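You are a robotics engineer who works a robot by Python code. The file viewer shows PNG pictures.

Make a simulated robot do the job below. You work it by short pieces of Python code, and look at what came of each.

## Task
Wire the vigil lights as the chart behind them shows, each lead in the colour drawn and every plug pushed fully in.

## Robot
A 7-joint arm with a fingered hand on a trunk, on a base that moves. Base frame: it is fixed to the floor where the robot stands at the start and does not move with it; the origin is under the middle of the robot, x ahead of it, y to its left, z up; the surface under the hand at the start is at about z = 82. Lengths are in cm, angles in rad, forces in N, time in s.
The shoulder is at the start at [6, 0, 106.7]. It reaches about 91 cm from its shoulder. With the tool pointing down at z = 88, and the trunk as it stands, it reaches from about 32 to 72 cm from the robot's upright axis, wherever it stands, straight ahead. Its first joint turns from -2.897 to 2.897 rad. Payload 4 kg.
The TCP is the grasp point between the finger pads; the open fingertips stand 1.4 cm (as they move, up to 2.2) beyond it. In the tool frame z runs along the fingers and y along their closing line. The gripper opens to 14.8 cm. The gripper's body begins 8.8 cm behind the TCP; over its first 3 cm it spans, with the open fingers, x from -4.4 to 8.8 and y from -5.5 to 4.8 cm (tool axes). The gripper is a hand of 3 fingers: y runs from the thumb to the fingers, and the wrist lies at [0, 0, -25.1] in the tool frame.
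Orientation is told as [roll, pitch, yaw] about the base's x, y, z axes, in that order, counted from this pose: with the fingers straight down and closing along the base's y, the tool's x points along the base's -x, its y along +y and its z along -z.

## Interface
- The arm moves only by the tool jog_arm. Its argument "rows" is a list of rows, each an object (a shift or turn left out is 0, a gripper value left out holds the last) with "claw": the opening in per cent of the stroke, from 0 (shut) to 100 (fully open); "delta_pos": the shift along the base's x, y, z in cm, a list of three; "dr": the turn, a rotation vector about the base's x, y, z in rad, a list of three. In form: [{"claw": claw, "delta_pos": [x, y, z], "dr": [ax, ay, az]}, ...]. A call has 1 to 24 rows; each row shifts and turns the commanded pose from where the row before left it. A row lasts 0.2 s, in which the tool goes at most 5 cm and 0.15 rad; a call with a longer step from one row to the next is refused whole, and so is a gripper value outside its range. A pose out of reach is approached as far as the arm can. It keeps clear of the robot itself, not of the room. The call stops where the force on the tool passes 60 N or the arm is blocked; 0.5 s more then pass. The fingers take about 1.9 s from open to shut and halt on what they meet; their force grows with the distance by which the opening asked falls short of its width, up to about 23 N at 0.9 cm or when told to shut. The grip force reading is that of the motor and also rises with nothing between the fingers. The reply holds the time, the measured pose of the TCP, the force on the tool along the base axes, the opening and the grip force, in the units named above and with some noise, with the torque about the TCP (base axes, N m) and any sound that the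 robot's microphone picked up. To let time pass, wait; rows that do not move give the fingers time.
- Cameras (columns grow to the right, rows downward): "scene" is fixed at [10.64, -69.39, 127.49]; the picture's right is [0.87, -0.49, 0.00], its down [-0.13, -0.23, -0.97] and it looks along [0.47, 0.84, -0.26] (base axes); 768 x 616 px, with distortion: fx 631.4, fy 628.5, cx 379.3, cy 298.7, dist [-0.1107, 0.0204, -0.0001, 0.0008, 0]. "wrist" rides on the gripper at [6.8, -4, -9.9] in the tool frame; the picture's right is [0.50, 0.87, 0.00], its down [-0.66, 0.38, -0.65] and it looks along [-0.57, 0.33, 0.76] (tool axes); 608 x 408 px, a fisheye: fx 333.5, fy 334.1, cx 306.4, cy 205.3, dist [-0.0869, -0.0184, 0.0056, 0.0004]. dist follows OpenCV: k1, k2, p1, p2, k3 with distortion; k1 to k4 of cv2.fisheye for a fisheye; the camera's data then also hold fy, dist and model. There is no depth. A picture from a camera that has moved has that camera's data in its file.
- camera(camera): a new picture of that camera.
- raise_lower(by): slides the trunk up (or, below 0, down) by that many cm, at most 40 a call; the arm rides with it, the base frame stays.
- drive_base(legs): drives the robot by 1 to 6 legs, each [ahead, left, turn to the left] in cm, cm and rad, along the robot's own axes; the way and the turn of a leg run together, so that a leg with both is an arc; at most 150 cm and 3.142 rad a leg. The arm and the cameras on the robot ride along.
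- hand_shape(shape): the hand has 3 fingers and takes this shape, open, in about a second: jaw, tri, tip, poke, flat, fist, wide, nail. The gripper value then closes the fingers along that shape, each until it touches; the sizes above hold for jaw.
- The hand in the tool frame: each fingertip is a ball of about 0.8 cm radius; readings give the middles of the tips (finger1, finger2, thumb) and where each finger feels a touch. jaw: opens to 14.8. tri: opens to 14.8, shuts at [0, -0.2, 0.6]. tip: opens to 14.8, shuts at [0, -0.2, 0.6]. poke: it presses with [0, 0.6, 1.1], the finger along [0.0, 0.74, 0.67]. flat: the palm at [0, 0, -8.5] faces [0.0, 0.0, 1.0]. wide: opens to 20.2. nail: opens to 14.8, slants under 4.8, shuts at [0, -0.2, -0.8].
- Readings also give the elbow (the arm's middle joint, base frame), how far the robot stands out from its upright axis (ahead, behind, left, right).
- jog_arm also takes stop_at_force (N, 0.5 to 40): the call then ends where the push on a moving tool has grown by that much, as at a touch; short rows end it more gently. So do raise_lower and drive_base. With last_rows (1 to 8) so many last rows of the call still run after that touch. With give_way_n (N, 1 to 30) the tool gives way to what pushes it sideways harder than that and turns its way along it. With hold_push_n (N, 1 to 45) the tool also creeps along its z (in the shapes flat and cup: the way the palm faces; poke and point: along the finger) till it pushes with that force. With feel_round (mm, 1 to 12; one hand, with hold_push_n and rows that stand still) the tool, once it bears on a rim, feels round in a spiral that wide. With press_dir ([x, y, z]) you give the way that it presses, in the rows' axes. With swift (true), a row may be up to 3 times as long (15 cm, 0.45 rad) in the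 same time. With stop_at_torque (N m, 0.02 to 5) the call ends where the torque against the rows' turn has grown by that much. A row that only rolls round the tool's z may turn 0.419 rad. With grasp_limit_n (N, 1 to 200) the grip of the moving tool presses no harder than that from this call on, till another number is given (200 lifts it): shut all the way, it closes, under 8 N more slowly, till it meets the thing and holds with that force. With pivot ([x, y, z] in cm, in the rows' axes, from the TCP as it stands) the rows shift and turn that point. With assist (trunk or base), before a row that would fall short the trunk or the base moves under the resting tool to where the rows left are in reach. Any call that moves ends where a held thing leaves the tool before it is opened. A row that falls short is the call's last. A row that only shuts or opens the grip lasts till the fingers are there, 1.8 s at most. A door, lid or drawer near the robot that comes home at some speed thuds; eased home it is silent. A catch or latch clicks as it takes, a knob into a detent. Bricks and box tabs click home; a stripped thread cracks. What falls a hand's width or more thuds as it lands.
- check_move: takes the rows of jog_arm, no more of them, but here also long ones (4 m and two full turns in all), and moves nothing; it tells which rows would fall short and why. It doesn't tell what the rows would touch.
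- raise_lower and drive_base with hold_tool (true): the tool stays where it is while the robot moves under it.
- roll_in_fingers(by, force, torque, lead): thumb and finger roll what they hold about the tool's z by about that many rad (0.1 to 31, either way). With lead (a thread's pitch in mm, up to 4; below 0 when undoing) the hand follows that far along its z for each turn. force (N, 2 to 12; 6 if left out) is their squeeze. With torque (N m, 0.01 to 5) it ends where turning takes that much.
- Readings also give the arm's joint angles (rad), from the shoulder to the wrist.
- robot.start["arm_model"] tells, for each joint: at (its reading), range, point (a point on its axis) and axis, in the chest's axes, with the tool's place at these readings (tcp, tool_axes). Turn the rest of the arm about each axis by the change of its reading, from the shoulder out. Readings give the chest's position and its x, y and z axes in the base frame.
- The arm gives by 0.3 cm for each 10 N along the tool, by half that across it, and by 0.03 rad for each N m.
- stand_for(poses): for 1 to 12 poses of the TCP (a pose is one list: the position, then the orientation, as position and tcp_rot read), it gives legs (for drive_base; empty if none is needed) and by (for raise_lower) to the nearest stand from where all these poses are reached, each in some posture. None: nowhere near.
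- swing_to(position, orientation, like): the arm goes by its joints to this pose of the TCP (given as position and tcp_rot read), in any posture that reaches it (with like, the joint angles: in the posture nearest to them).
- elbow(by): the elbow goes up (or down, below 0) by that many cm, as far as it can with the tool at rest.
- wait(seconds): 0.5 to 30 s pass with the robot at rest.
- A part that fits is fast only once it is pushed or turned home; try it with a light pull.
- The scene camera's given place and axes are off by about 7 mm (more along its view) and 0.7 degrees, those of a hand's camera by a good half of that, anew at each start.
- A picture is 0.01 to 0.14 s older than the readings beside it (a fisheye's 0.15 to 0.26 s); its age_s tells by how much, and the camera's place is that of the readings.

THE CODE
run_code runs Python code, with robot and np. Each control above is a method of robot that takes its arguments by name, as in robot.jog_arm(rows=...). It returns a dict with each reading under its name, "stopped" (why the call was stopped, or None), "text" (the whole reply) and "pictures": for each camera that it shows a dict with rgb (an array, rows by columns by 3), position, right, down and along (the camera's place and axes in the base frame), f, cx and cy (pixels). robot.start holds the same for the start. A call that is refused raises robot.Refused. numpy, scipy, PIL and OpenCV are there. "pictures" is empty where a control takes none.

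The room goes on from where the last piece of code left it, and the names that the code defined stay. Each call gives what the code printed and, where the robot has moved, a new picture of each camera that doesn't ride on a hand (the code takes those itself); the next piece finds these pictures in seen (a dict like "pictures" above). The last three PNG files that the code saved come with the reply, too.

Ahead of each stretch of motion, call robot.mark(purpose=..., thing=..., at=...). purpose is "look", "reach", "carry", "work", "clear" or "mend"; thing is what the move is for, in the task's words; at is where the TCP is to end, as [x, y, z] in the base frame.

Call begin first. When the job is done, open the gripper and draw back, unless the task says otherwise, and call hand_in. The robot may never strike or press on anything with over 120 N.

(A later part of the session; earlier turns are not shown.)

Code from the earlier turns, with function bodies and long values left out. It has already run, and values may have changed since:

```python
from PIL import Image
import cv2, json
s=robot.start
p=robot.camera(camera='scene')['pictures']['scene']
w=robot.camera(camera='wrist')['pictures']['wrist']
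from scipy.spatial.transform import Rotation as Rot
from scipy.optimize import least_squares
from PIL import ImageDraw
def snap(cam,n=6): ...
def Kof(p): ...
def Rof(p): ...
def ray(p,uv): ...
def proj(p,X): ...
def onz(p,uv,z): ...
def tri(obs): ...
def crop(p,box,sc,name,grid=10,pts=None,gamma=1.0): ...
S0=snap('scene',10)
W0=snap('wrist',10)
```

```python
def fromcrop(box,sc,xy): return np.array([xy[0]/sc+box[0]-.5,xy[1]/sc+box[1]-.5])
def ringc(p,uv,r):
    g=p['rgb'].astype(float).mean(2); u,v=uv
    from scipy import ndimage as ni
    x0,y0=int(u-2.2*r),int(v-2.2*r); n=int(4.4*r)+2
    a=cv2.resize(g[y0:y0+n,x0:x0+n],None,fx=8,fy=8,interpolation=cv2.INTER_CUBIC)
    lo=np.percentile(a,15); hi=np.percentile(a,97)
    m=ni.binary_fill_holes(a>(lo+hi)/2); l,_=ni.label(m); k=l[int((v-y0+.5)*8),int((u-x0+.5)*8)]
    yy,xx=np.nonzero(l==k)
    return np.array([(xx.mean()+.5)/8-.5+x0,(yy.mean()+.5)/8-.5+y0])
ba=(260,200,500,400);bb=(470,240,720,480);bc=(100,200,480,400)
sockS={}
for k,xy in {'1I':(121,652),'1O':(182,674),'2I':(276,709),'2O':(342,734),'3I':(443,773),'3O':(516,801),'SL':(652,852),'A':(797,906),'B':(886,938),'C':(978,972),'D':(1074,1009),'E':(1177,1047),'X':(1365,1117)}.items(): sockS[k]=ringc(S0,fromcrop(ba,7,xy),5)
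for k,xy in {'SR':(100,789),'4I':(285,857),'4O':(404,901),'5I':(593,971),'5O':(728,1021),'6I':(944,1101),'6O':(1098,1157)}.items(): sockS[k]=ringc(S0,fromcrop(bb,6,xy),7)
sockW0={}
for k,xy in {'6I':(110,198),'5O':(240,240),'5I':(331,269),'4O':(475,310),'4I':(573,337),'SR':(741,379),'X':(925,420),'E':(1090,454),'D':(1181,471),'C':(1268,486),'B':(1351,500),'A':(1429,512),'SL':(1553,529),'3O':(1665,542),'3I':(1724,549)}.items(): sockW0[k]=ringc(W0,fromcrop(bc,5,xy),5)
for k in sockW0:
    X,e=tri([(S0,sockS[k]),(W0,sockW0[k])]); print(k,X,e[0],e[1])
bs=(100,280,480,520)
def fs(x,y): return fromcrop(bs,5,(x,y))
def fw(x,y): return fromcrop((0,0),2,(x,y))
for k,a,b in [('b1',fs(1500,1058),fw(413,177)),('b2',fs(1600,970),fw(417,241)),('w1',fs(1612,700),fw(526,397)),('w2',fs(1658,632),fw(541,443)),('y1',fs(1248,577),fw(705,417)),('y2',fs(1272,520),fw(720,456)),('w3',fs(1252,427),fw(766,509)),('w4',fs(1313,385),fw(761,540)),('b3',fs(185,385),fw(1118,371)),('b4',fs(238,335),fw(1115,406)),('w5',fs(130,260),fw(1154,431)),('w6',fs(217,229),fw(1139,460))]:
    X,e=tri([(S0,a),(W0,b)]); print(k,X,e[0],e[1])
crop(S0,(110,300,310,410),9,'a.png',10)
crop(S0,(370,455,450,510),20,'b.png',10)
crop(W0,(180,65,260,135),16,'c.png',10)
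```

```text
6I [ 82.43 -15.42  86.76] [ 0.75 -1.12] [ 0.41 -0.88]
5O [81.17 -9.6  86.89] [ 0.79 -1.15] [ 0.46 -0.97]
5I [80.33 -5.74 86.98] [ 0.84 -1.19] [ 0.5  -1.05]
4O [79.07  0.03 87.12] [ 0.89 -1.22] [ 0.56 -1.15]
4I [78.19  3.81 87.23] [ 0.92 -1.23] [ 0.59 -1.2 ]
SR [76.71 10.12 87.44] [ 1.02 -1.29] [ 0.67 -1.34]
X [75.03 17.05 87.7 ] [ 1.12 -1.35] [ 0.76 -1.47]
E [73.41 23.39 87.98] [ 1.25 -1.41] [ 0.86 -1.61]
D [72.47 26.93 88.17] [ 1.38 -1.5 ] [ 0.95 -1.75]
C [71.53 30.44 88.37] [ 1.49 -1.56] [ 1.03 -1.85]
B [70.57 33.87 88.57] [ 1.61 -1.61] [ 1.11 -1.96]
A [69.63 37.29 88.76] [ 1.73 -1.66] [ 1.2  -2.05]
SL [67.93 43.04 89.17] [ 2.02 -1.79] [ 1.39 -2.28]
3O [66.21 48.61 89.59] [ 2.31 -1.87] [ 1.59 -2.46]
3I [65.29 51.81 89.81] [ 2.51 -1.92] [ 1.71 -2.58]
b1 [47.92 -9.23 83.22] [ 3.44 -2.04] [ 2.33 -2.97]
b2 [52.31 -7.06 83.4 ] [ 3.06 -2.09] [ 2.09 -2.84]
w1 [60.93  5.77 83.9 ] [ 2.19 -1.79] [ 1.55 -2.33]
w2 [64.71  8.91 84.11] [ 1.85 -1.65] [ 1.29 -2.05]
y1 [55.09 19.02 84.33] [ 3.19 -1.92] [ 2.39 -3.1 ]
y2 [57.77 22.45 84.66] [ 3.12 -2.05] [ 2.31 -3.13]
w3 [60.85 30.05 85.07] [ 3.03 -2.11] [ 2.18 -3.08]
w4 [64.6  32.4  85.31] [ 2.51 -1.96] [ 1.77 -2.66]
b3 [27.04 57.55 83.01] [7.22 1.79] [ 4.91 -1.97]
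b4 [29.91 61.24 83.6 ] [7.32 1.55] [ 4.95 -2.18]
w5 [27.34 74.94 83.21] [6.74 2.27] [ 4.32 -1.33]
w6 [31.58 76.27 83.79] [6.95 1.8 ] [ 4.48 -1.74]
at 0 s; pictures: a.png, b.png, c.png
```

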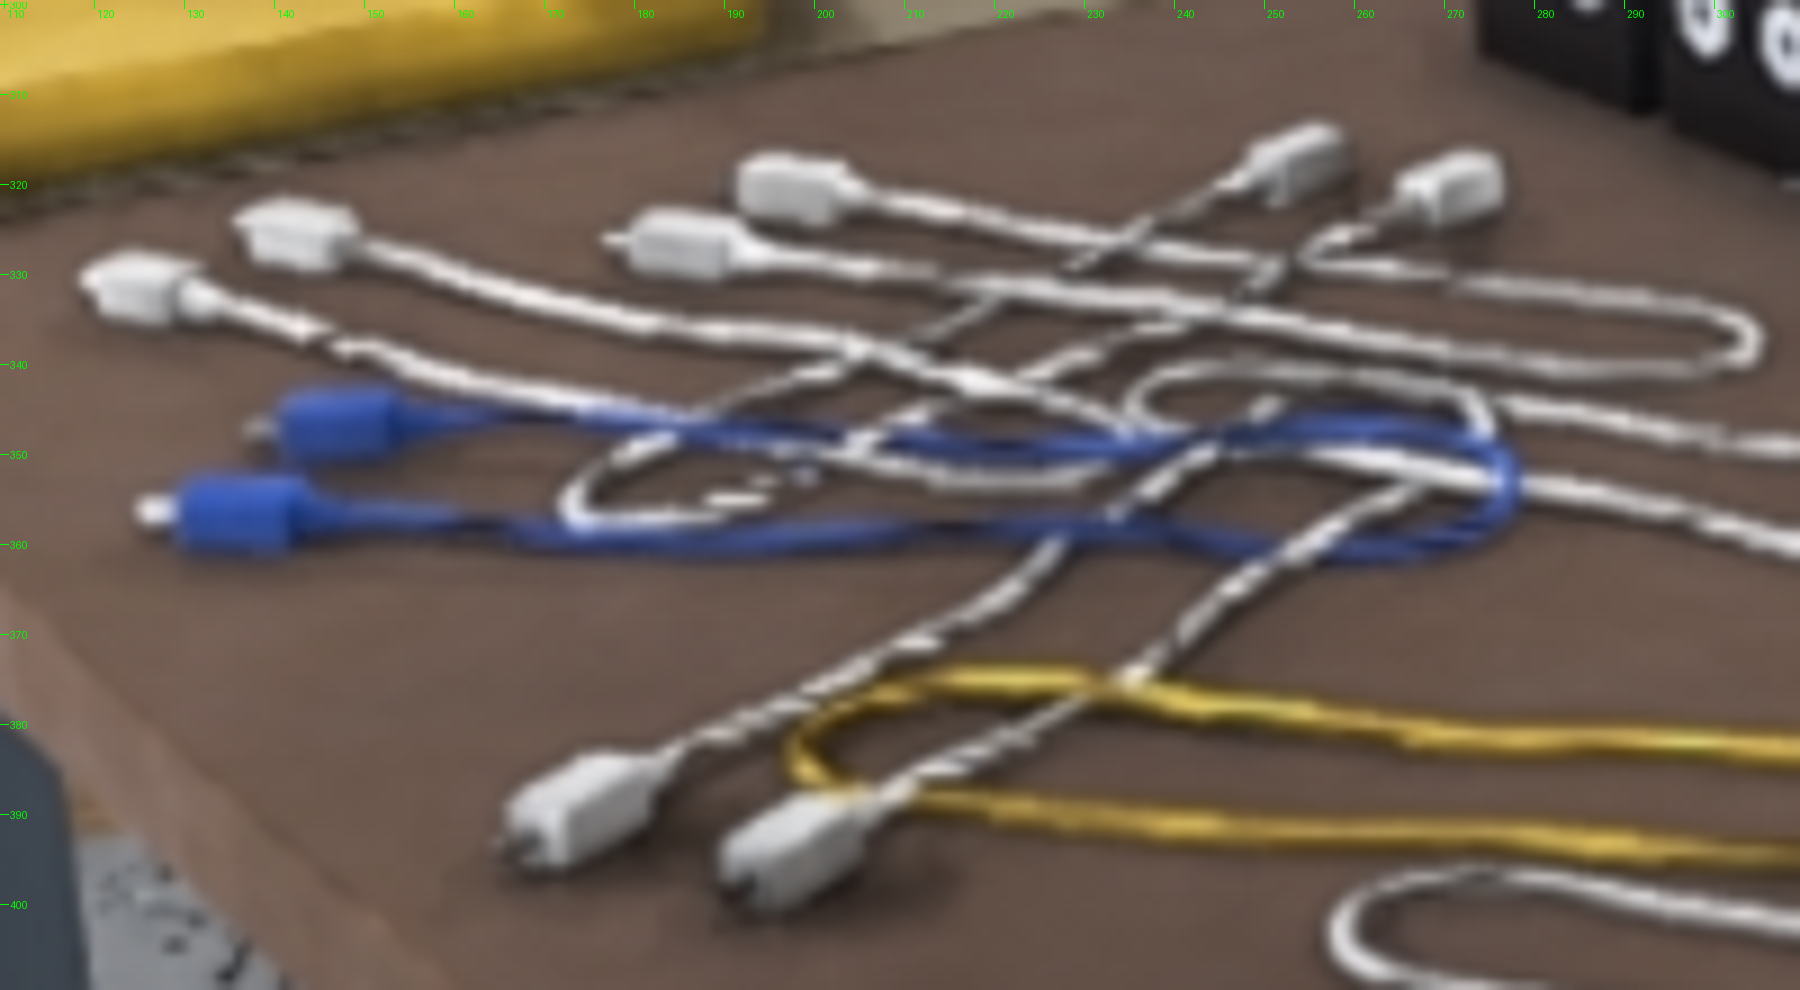

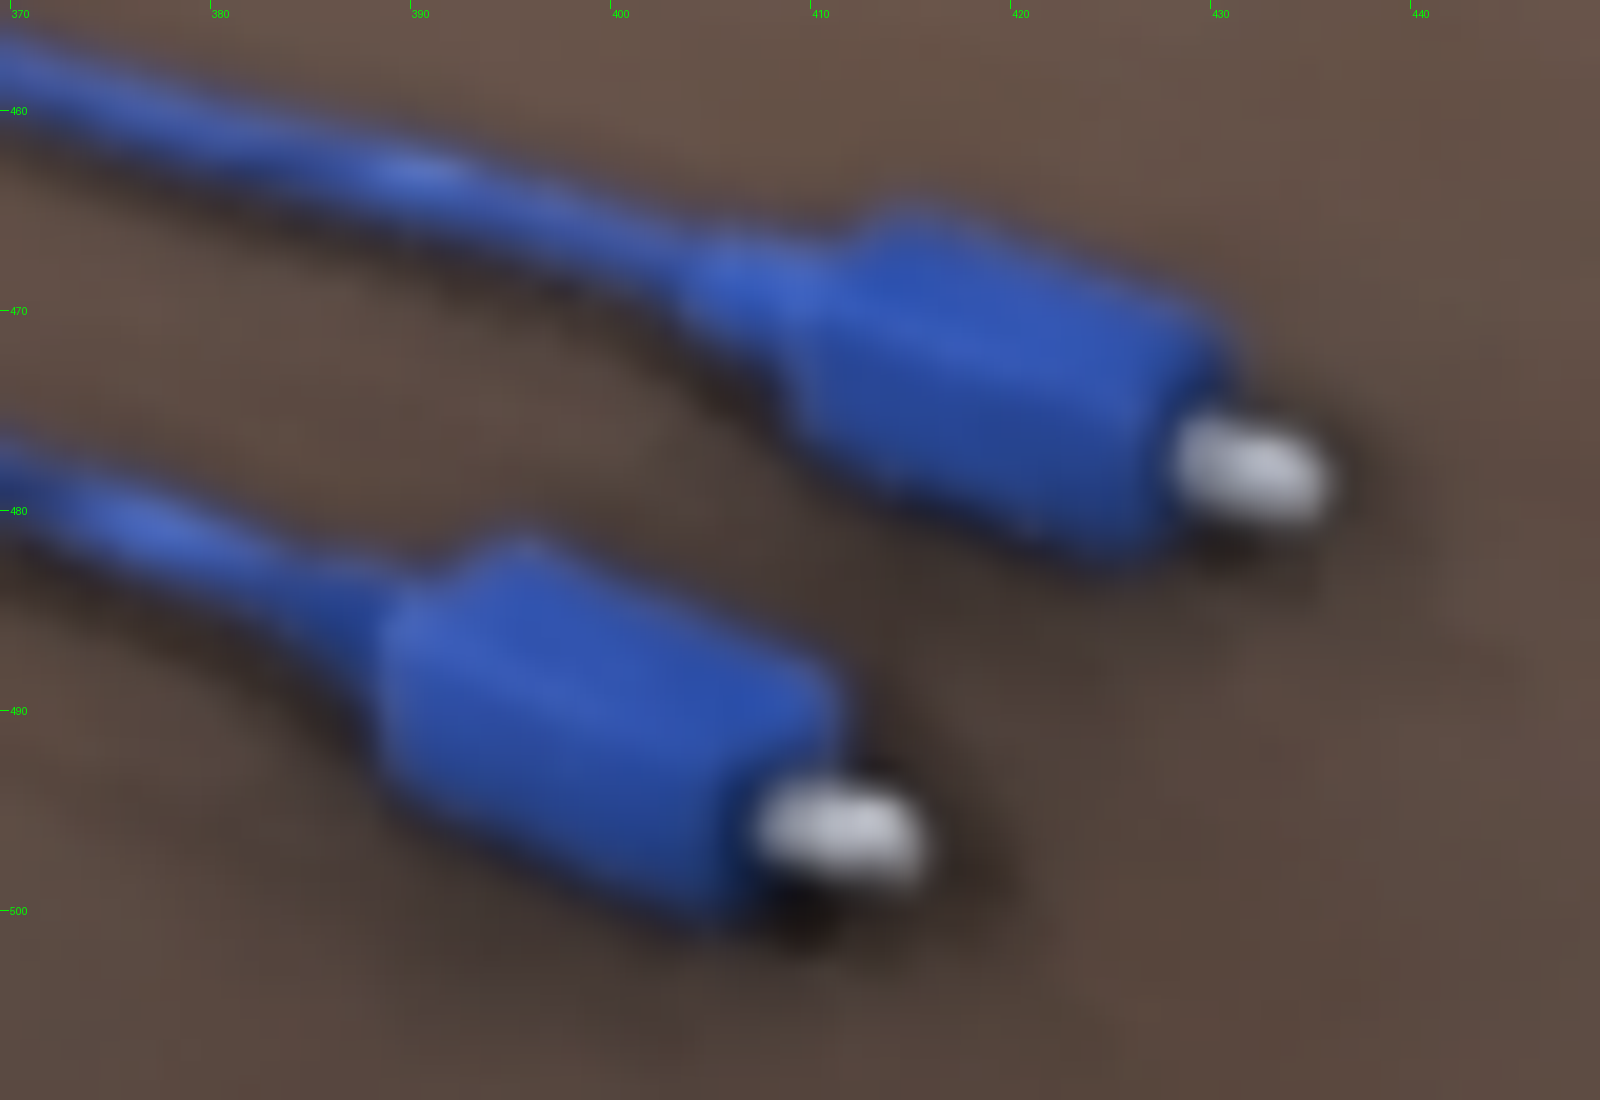

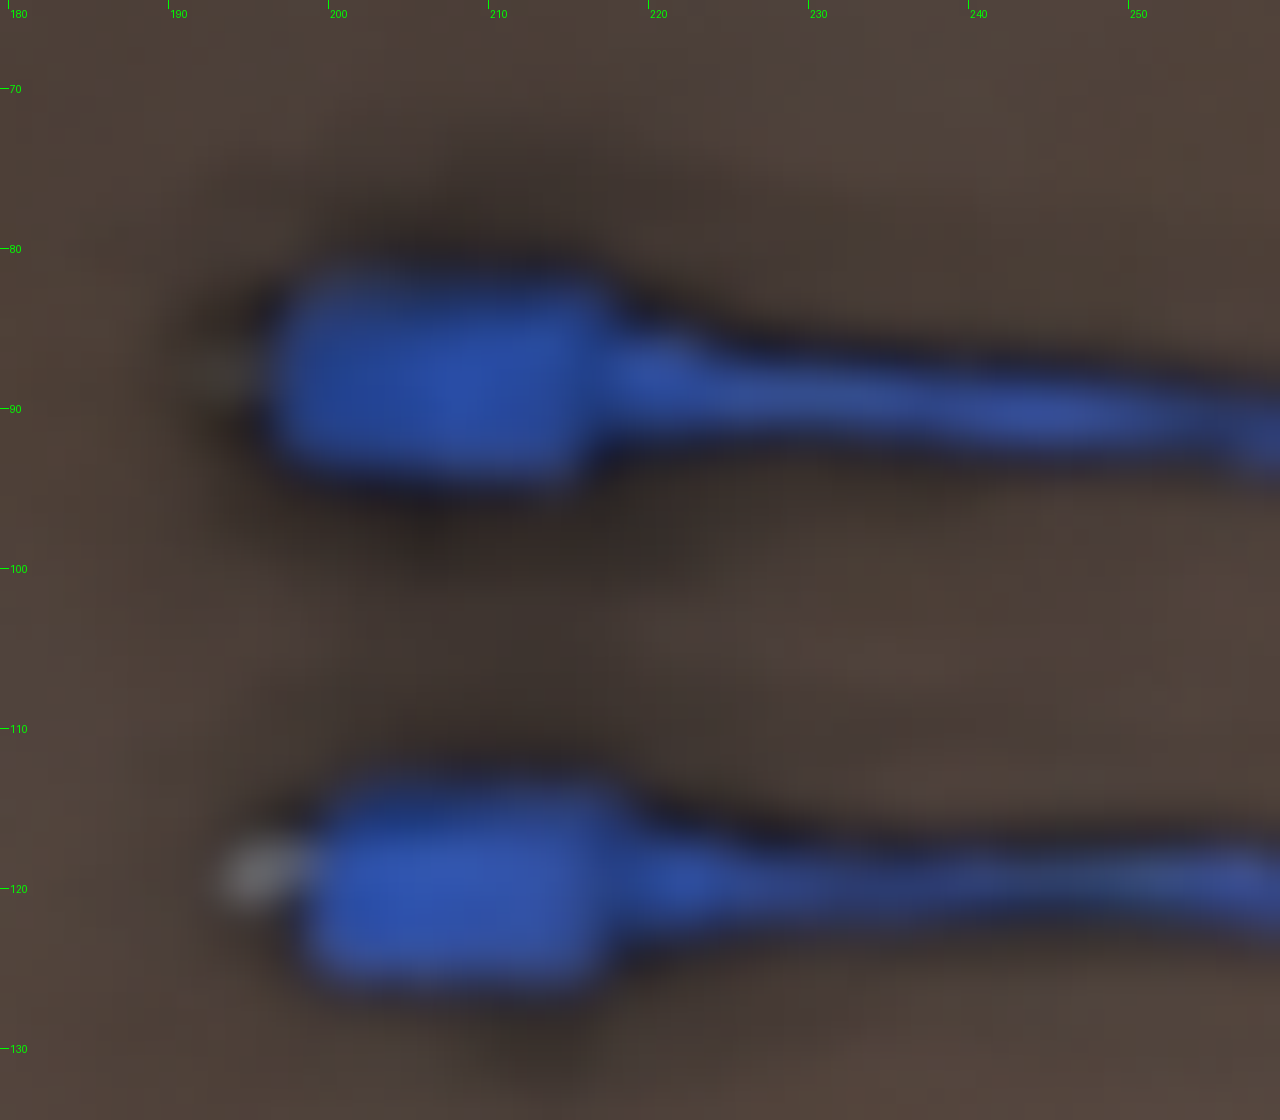

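```python
def corr(p,d):
    # d: 3 shift (camera axes), 3 rotvec (camera axes)
    q=dict(p); R=Rof(p); q['position']=p['position']+R.T@d[:3]
    R2=Rot.from_rotvec(d[3:6]).as_matrix().T@R
    q['right'],q['down'],q['along']=R2; return q
names=list(sockS)
plugobs=[('b1',fs(1500,1058),fw(413,177)),('b2',fs(1600,970),fw(417,241)),('w1',fs(1612,700),fw(526,397)),('w2',fs(1658,632),fw(541,443)),('y1',fs(1248,577),fw(705,417)),('y2',fs(1272,520),fw(720,456)),('w3',fs(1252,427),fw(766,509)),('w4',fs(1313,385),fw(761,540)),('b3',fs(185,385),fw(1118,371)),('b4',fs(238,335),fw(1115,406)),('w5',fs(130,260),fw(1154,431)),('w6',fs(217,229),fw(1139,460))]
def unpack(x):
    dS=x[:6];dW=x[6:12];x0,th,zs,zp=x[12:16]; ys=x[16:36]; pl=x[36:].reshape(-1,2)
    P={k:np.array([x0-np.tan(th)*y,y,zs]) for k,y in zip(names,ys)}
    return dS,dW,P,np.c_[pl,np.full(len(pl),zp)]
def res(x):
    dS,dW,P,pl=unpack(x); S=corr(S0,dS);W=corr(W0,dW); r=[]
    r+=list((proj(S,[P[k] for k in names])-np.array([sockS[k] for k in names])).ravel()/.15)
    r+=list((proj(W,[P[k] for k in sockW0])-np.array(list(sockW0.values()))).ravel()/.15)
    r+=list((proj(S,pl)-np.array([o[1] for o in plugobs])).ravel()/.7)
    r+=list((proj(W,pl)-np.array([o[2] for o in plugobs])).ravel()/.7)
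    r+=list(dS/np.array([.4,.4,.7,.008,.008,.008]))+list(dW/np.array([.25,.25,.4,.005,.005,.005]))
    r.append((x[15]-82.8)/.6)
    return np.array(r)
x=np.r_[np.zeros(12),79,.24,86.5,82.8,[onz(S0,sockS[k],86.5)[0,1] for k in names],np.array([onz(S0,o[1],82.8)[0,:2] for o in plugobs]).ravel()]
sol=least_squares(res,x); dS,dW,P,pl=unpack(sol.x)
print(sol.cost,dS[:3],np.degrees(dS[3:]),dW[:3],np.degrees(dW[3:]),sol.x[12:16],np.degrees(sol.x[13]))
for k in names: print(k,P[k])
print(np.linalg.norm(np.diff([P[k] for k in names],axis=0),axis=1))
print(pl)
S=corr(S0,dS)
def ortho(p,z,xr,yr,sc,name=None,grid=5,pts=None):
    # top view: up = +x, left = +y
    xs=np.arange(xr[1],xr[0],-1/sc);ys=np.arange(yr[1],yr[0],-1/sc)
    X,Y=np.meshgrid(xs,ys,indexing='ij'); uv=proj(p,np.c_[X.ravel(),Y.ravel(),np.full(X.size,z)]).astype(np.float32)
    im=Image.fromarray(cv2.remap(p['rgb'],uv[:,0].reshape(X.shape),uv[:,1].reshape(X.shape),cv2.INTER_CUBIC))
    d=ImageDraw.Draw(im)
    if grid:
        for gx in np.arange(np.ceil(xr[0]/grid)*grid,xr[1],grid):
            for gy in np.arange(np.ceil(yr[0]/grid)*grid,yr[1],grid):
                u=(yr[1]-gy)*sc;v=(xr[1]-gx)*sc; d.ellipse([u-1,v-1,u+1,v+1],fill=(0,255,0))
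            d.text((2,(xr[1]-gx)*sc-5),'%g'%gx,fill=(0,255,0))
        for gy in np.arange(np.ceil(yr[0]/grid)*grid,yr[1],grid): d.text(((yr[1]-gy)*sc-5,2),'%g'%gy,fill=(0,255,0))
    if pts is not None:
        for q in pts:
            u=(yr[1]-q[1])*sc;v=(xr[1]-q[0])*sc; d.line([u-5,v,u+5,v],fill=(255,0,0));d.line([u,v-5,u,v+5],fill=(255,0,0))
    if name: im.save(name)
    return im
ortho(S,sol.x[15],(10,95),(-35,100),14,'a.png',pts=list(P.values()))
ortho(corr(W0,dW),sol.x[15],(10,95),(-35,100),14,'b.png',pts=list(P.values()))
```

```text
5.513785286461017 [0.08 0.02 0.48] [-0.32  0.78 -0.09] [-0.    0.01 -0.3 ] [-0.04  0.33 -0.  ] [81.54  0.18 85.65 82.35] 10.19317901175027
1I [67.09 80.36 85.65]
1O [67.83 76.25 85.65]
2I [68.92 70.18 85.65]
2O [69.64 66.17 85.65]
3I [70.73 60.12 85.65]
3O [71.46 56.09 85.65]
SL [72.73 49.01 85.65]
A [73.99 41.96 85.65]
B [74.72 37.92 85.65]
C [75.44 33.9  85.65]
D [76.17 29.86 85.65]
E [76.89 25.84 85.65]
X [78.16 18.79 85.65]
SR [79.52 11.25 85.65]
4I [80.73  4.51 85.65]
4O [81.45  0.5  85.65]
5I [82.53 -5.53 85.65]
5O [83.26 -9.54 85.65]
6I [ 84.34 -15.56  85.65]
6O [ 85.06 -19.57  85.65]
[4.18 6.17 4.08 6.14 4.1  7.19 7.16 4.11 4.08 4.1  4.09 7.16 7.66 6.85 4.07 6.12 4.08 6.11 4.07]
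[[48.75 -9.34 82.35]
 [53.35 -7.06 82.35]
 [62.68  6.42 82.35]
 [66.81  9.83 82.35]
 [57.04 20.6  82.35]
 [60.14 24.56 82.35]
 [63.84 33.18 82.35]
 [68.08 36.04 82.35]
 [27.82 58.23 82.35]
 [30.85 63.15 82.35]
 [28.27 76.11 82.35]
 [32.7  78.94 82.35]]
at 0 s; pictures: a.png, b.png
```

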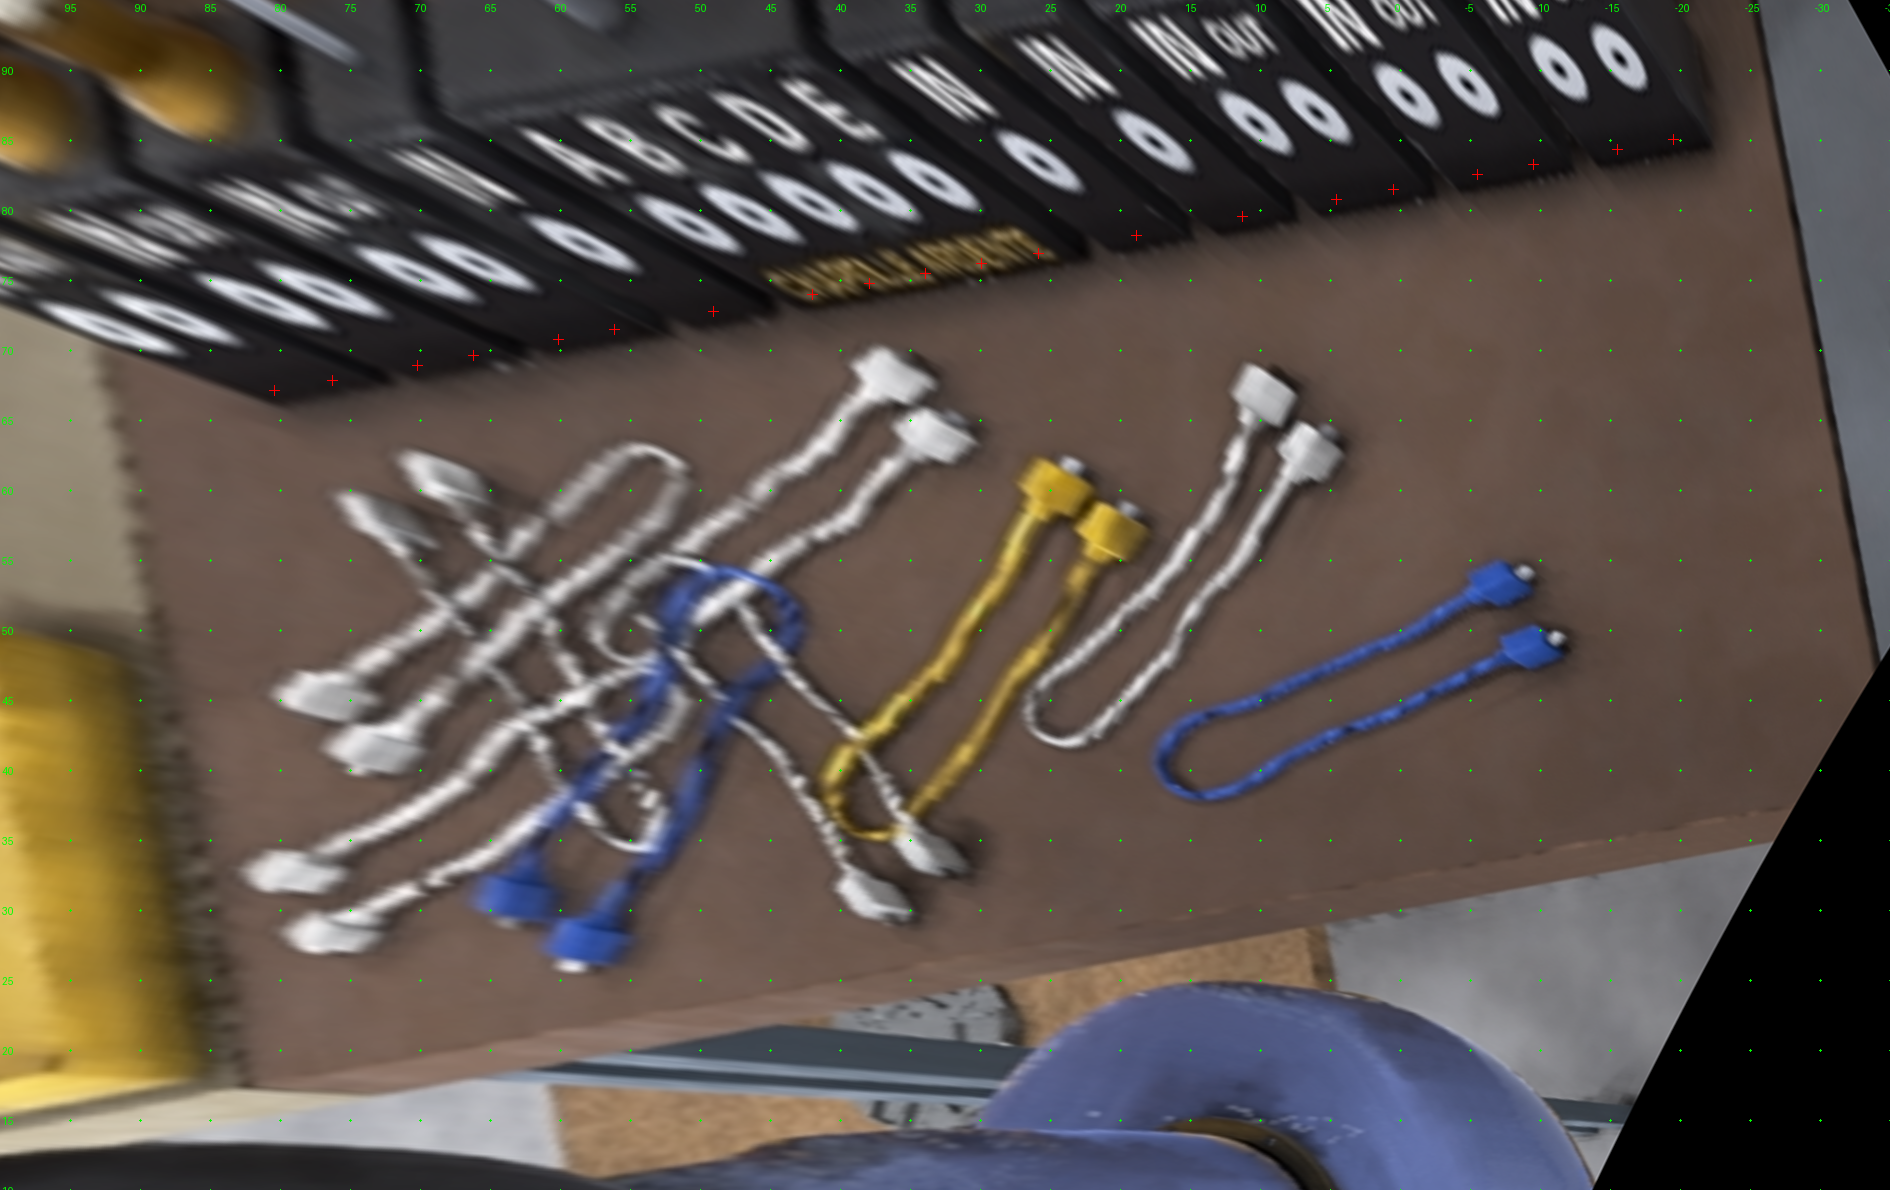

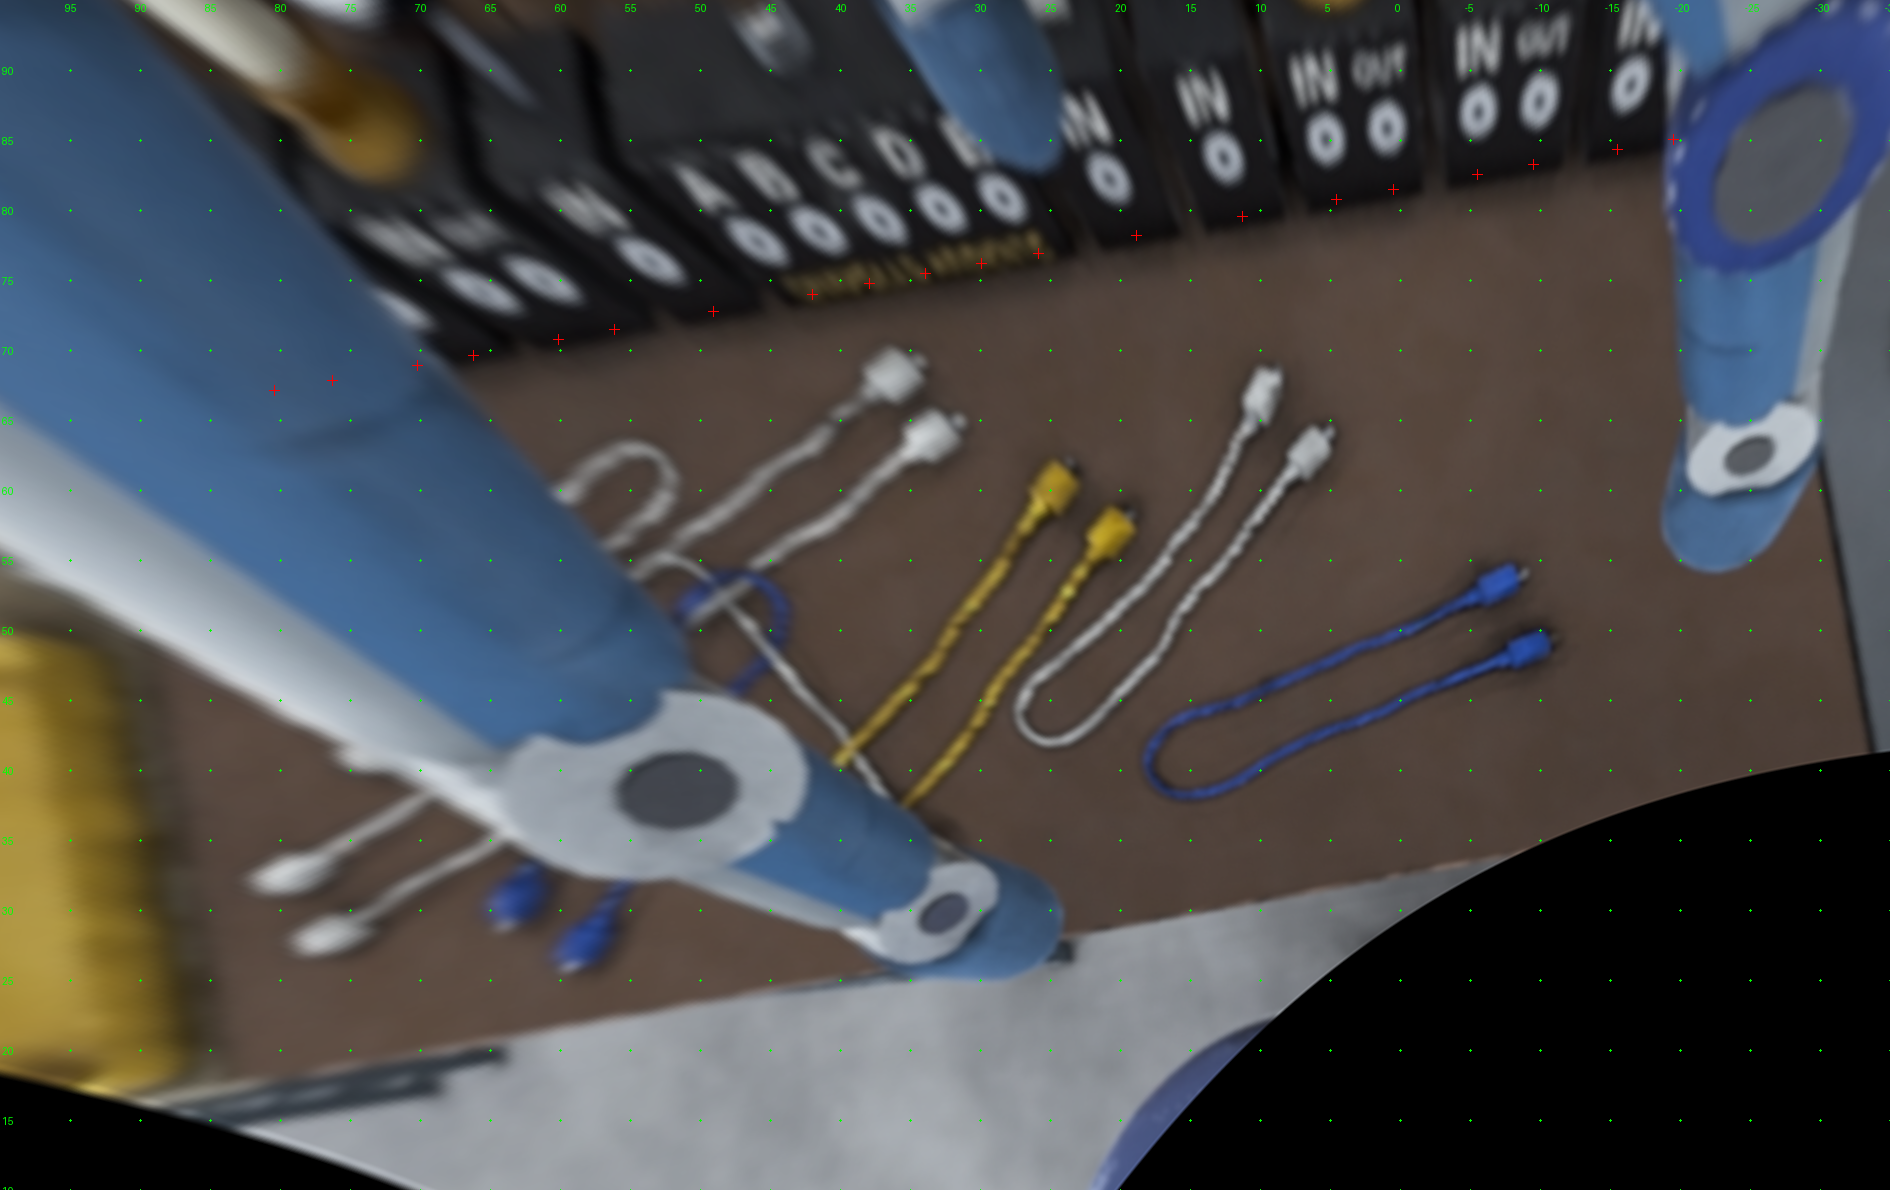

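```python
rs=[robot.camera(camera='wrist') for _ in range(12)]
print(rs[0].keys()); print(rs[0]['text'])
print(np.array([r['pictures']['wrist']['position'] for r in rs]).std(0), np.array([r['pictures']['wrist']['along'] for r in rs]).std(0)*1000)
for k in ('position','tcp_rot','contact_force','fingertips','joint angles'):
    if k in rs[0]: print(k,np.mean([r[k] for r in rs],0),np.std([r[k] for r in rs],0)*100)
crop(S0,(170,0,350,280),5,'a.png',20)
Image.fromarray(W0['rgb']).resize((1824,1224),Image.BICUBIC).save('b.png')
```

```text
dict_keys(['stopped', 'text', 'taken', 'pictures'])
taken
[0. 0. 0.] [0. 0. 0.]
at 0 s; pictures: a.png, b.png
```

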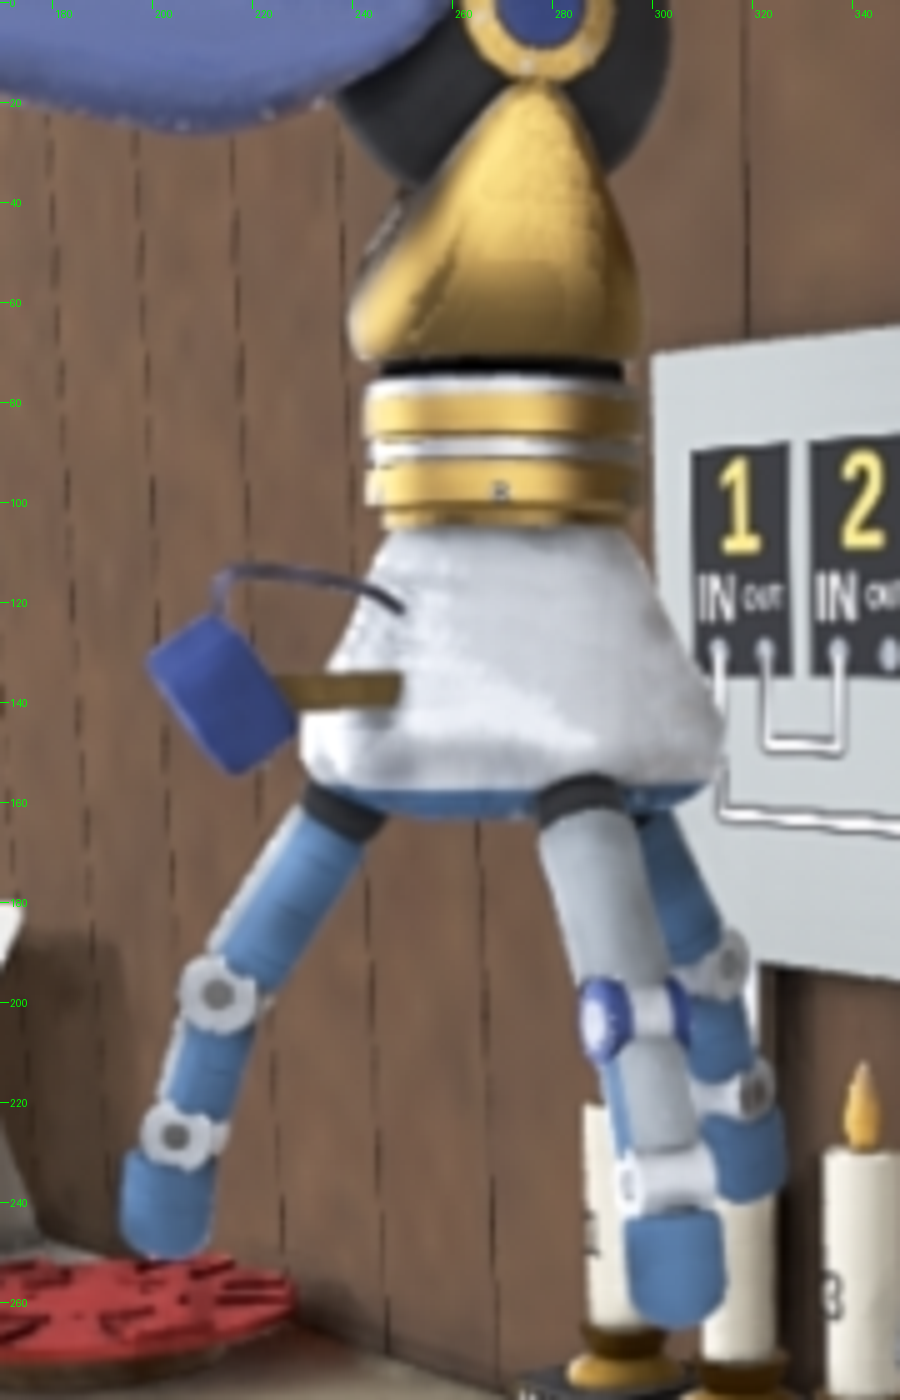

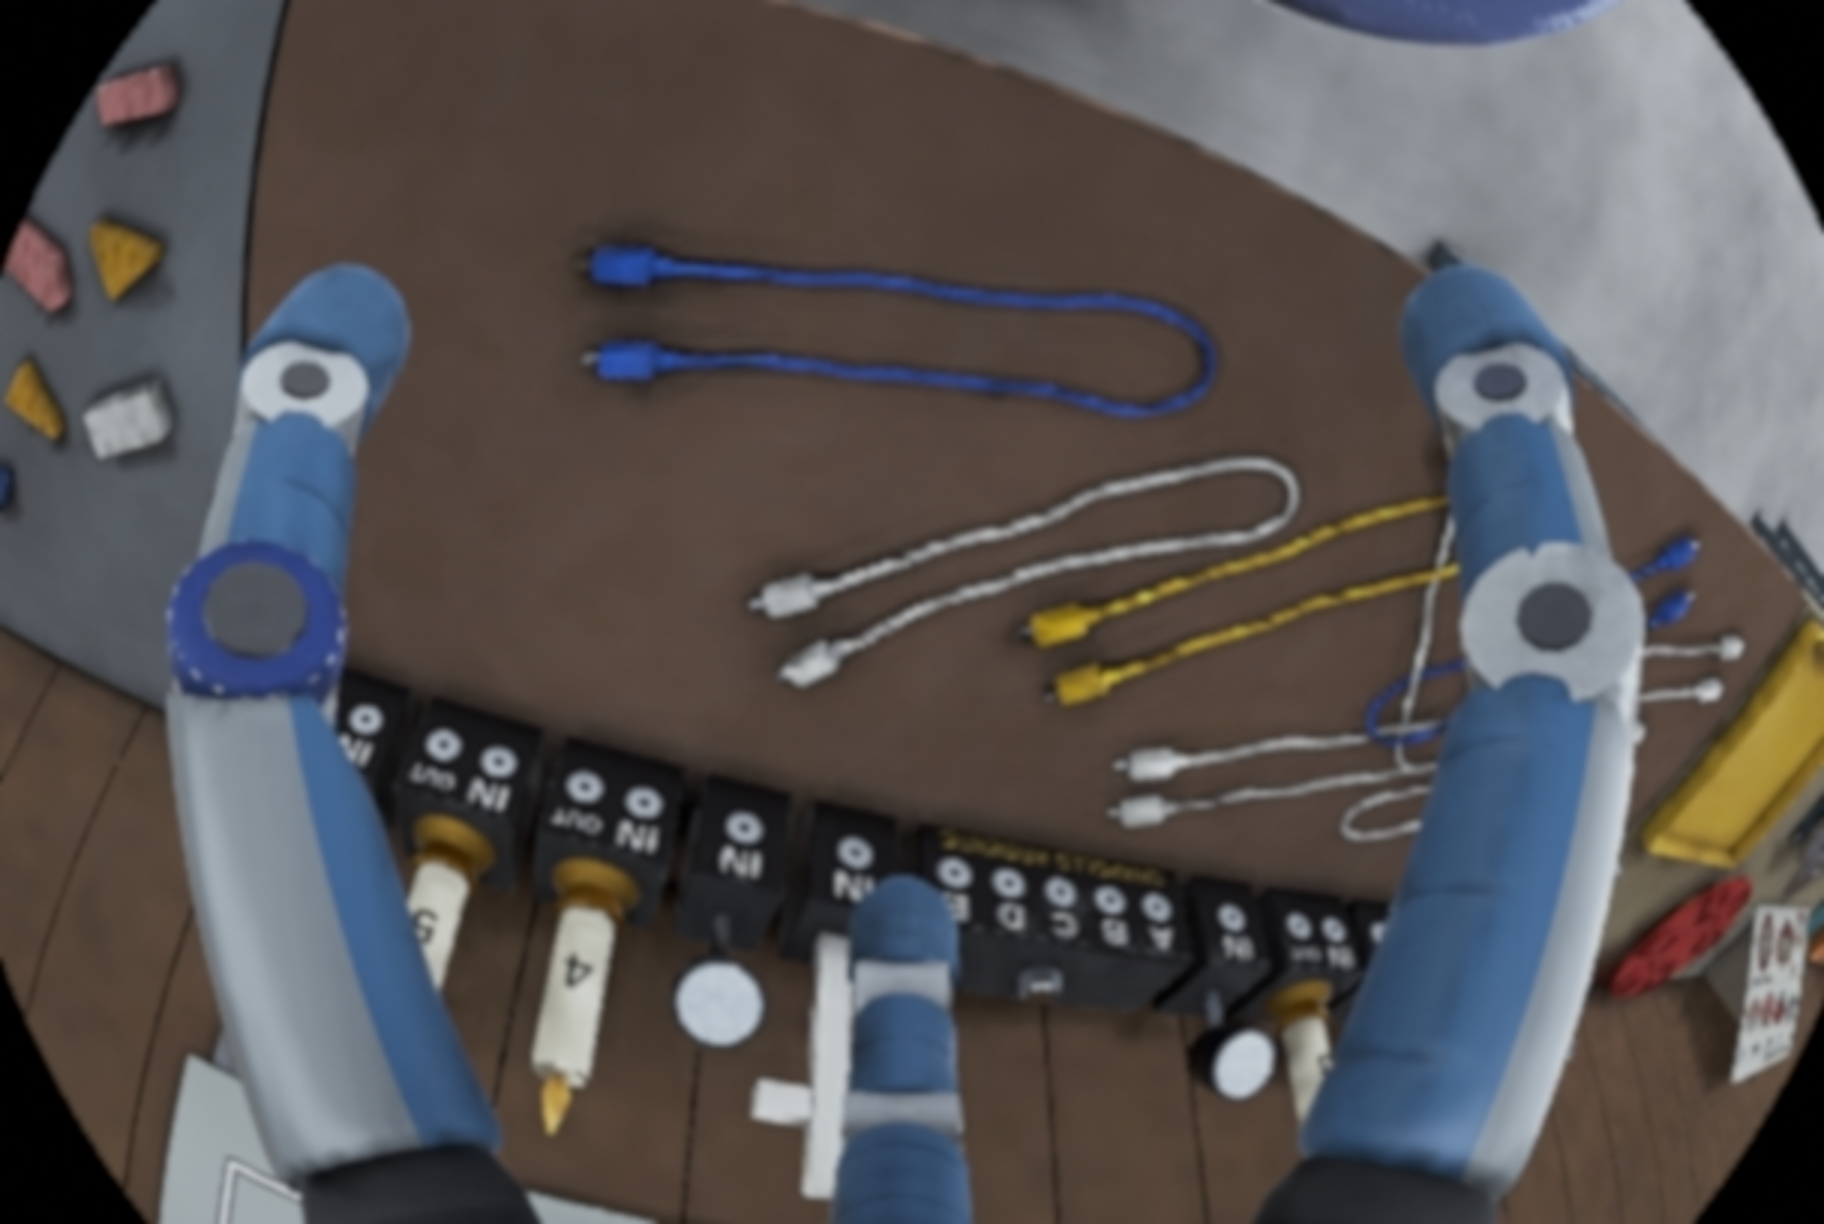

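```python
AM=robot.start['arm_model']
q_at=np.array(AM['at']);rng=np.array(AM['range']);JP=np.array(AM['point']);JA=np.array(AM['axis']);JA/=np.linalg.norm(JA,axis=1)[:,None]
T0p=np.array(AM['tcp']);T0R=np.array(AM['tool_axes']).T
RD=np.array([[-1,0,0],[0,1,0],[0,0,-1.]]).T
def fk(q,full=False):
    R=np.eye(3);t=np.zeros(3);pts=[];axs=[]
    for i in range(7):
        pts.append(R@JP[i]+t);axs.append(R@JA[i])
        Ri=Rot.from_rotvec(JA[i]*(q[i]-q_at[i])).as_matrix()
        t=t+R@(JP[i]-Ri@JP[i]);R=R@Ri
    if full: return R@T0p+t,R@T0R,np.array(pts),np.array(axs)
    return R@T0p+t,R@T0R
def R_of(rpy): return Rot.from_euler('xyz',rpy).as_matrix()@RD
def rpy_of(R): return Rot.from_matrix(R@RD.T).as_euler('xyz')
E1=np.array([np.sqrt(3)/2,.5,0]);E2=np.array([-.5,np.sqrt(3)/2,0]);EZ=np.array([0,0,1.]);UP=EZ
def Rgrasp(phi,th=45):
    phi=np.radians(phi);th=np.radians(th);a=np.array([np.cos(phi),np.sin(phi),0])
    z=a*np.sin(th)-UP*np.cos(th);e1=a*np.cos(th)+UP*np.sin(th);e2=np.cross(z,e1)
    return np.c_[e1,e2,z]@np.c_[E1,E2,EZ].T
def ikstep(q,p,R,it=30):
    q=q.copy()
    for _ in range(it):
        pp,RR,pts,ax=fk(q,True); e=np.r_[(p-pp)/30,Rot.from_matrix(R@RR.T).as_rotvec()]
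        if np.linalg.norm(e)<1e-4: break
        J=np.r_[np.cross(ax,pp-pts).T/30,ax.T]
        dq=J.T@np.linalg.solve(J@J.T+1e-3*np.eye(6),e); q=np.clip(q+dq*min(1,.3/abs(dq).max()),rng[:,0],rng[:,1])
    return q,np.linalg.norm(e)
CH=np.array([0,0,106.75])
n=np.array([np.cos(.178),np.sin(.178),0])
q0=np.array([0,0.3,0,1.2,0,0.3,0.77])
for k in names:
    p=P[k]-n*2.2+UP*1.3
    q,e=ikstep(q0,p-CH,Rgrasp(10.2),200); print(k,q,round(e,3))
print(Rof(W0)@R_of(robot.start['tcp_rot']), W0['position'].tolist(), W0['along'].tolist())
```

```text
1I [-1.03  1.41 -0.11  0.37 -0.47  0.84  2.19] 0.692
1O [-1.    1.41 -0.11  0.39 -0.49  0.83  2.17] 0.59
2I [-0.96  1.4  -0.09  0.41 -0.52  0.8   2.14] 0.443
2O [-0.93  1.39 -0.07  0.42 -0.55  0.79  2.12] 0.349
3I [-0.87  1.39 -0.05  0.43 -0.59  0.77  2.09] 0.211
3O [-0.84  1.39 -0.03  0.43 -0.61  0.76  2.05] 0.123
SL [-0.87  1.36 -0.4   0.54 -0.17  0.64  1.88] 0.0
A [-0.86  1.17 -0.42  0.97 -0.15  0.38  1.81] 0.0
B [-0.81  1.1  -0.4   1.11 -0.14  0.28  1.74] 0.0
C [-0.75  1.05 -0.38  1.21 -0.13  0.2   1.67] 0.0
D [-0.67  1.   -0.33  1.29 -0.12  0.13  1.58] 0.0
E [-0.57  0.96 -0.27  1.36 -0.12  0.08  1.5 ] 0.0
X [-0.37  0.92 -0.13  1.42 -0.09  0.03  1.29] 0.0
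SR [-0.11  0.91  0.05  1.44 -0.05  0.01  1.05] 0.0
4I [0.11 0.93 0.2  1.4  0.07 0.04 0.75] 0.0
4O [0.21 0.96 0.26 1.36 0.17 0.08 0.55] 0.0
5I [0.35 1.02 0.34 1.26 0.17 0.17 0.43] 0.0
5O [0.42 1.07 0.37 1.16 0.19 0.24 0.35] 0.0
6I [0.49 1.16 0.39 0.97 0.21 0.38 0.25] 0.0
6O [0.51 1.25 0.38 0.78 0.22 0.5  0.2 ] 0.0
[[ 0.5   0.87  0.  ]
 [-0.66  0.38 -0.65]
 [-0.57  0.33  0.76]] [28.9, -4.920000000000001, 124.52000000000001] [0.5667999999999999, 0.32589999999999997, -0.7567000000000002]
at 0 s; pictures: none, as the robot has not moved
```

```python
def toolP(r=1.8,z=1.0): return -E1*r/2+EZ*z
def pose_for(Pw,phi,th,r=1.8,z=1.0):
    R=Rgrasp(phi,th); return np.array(Pw,float)-R@toolP(r,z),R
q0=np.array([0,0.8,0,1.6,0,-0.4,0.9])
for k in names[6:]:
    p,R=pose_for(P[k]-n*2.1,10.2,62)
    q,e=ikstep(q0,p-CH,R,200); print(k,q,round(e,3))
for nm,xy,phi in [('w1',(62.7,6.4),-35),('w2',(66.8,9.8),-20),('b1',(48.7,-9.3),-66),('w3',(63.8,33),-55),('y1',(57,20.6),-35),('f',(33.5,33.5),-140)]:
    q=q0.copy()
    for t in np.linspace(0,1,30):
        p,R=pose_for(np.array([76,10,86])*(1-t)+t*np.r_[xy,83],10+(phi-10)*t,62); q,e=ikstep(q,p-CH,R,60)
    print(nm,q,round(e,3))
crop(W0,(235,180,295,240),16,'a.png',10)
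crop(S0,(395,390,455,435),20,'b.png',10)
```

```text
SL [-0.93  1.25 -0.27  0.94  1.77 -0.43 -0.15] 0.0
A [-0.9   1.14 -0.34  1.22  1.29 -0.34  0.34] 0.0
B [-0.8   1.08 -0.26  1.34  0.99 -0.38  0.54] 0.0
C [-0.7   1.03 -0.18  1.43  0.78 -0.42  0.66] 0.0
D [-0.59  0.99 -0.11  1.51  0.6  -0.46  0.75] 0.0
E [-0.47  0.96 -0.06  1.57  0.45 -0.49  0.81] 0.0
X [-0.28  0.94  0.02  1.63  0.22 -0.51  0.9 ] 0.0
SR [-0.06  0.93  0.11  1.64 -0.01 -0.51  0.95] 0.0
4I [ 0.14  0.96  0.2   1.61 -0.22 -0.48  1.  ] 0.0
4O [ 0.25  0.98  0.25  1.57 -0.35 -0.44  1.04] 0.0
5I [ 0.43  1.04  0.36  1.47 -0.58 -0.37  1.12] 0.0
5O [ 0.55  1.1   0.47  1.39 -0.77 -0.29  1.18] 0.0
6I [ 0.79  1.29  0.83  1.23 -1.25 -0.06  1.31] 0.0
6O [ 0.93  1.58  1.32  1.08 -1.34  0.27  0.92] 0.0
w1 [-0.5   0.89 -0.04  1.91  1.29 -0.93  0.68] 0.0
w2 [-0.45  0.89 -0.04  1.89  0.96 -0.82  0.74] 0.0
b1 [-0.35  0.81 -0.03  2.18  1.57 -1.06  0.87] 0.0
w3 [-0.85  1.65  0.06  0.16  2.06 -1.66 -0.19] 0.094
y1 [-0.73  0.95  0.09  1.75  1.61 -1.13  0.54] 0.0
f [-0.77  1.63  0.47  0.19  2.86 -2.01  1.29] 0.367
at 0 s; pictures: a.png, b.png
```

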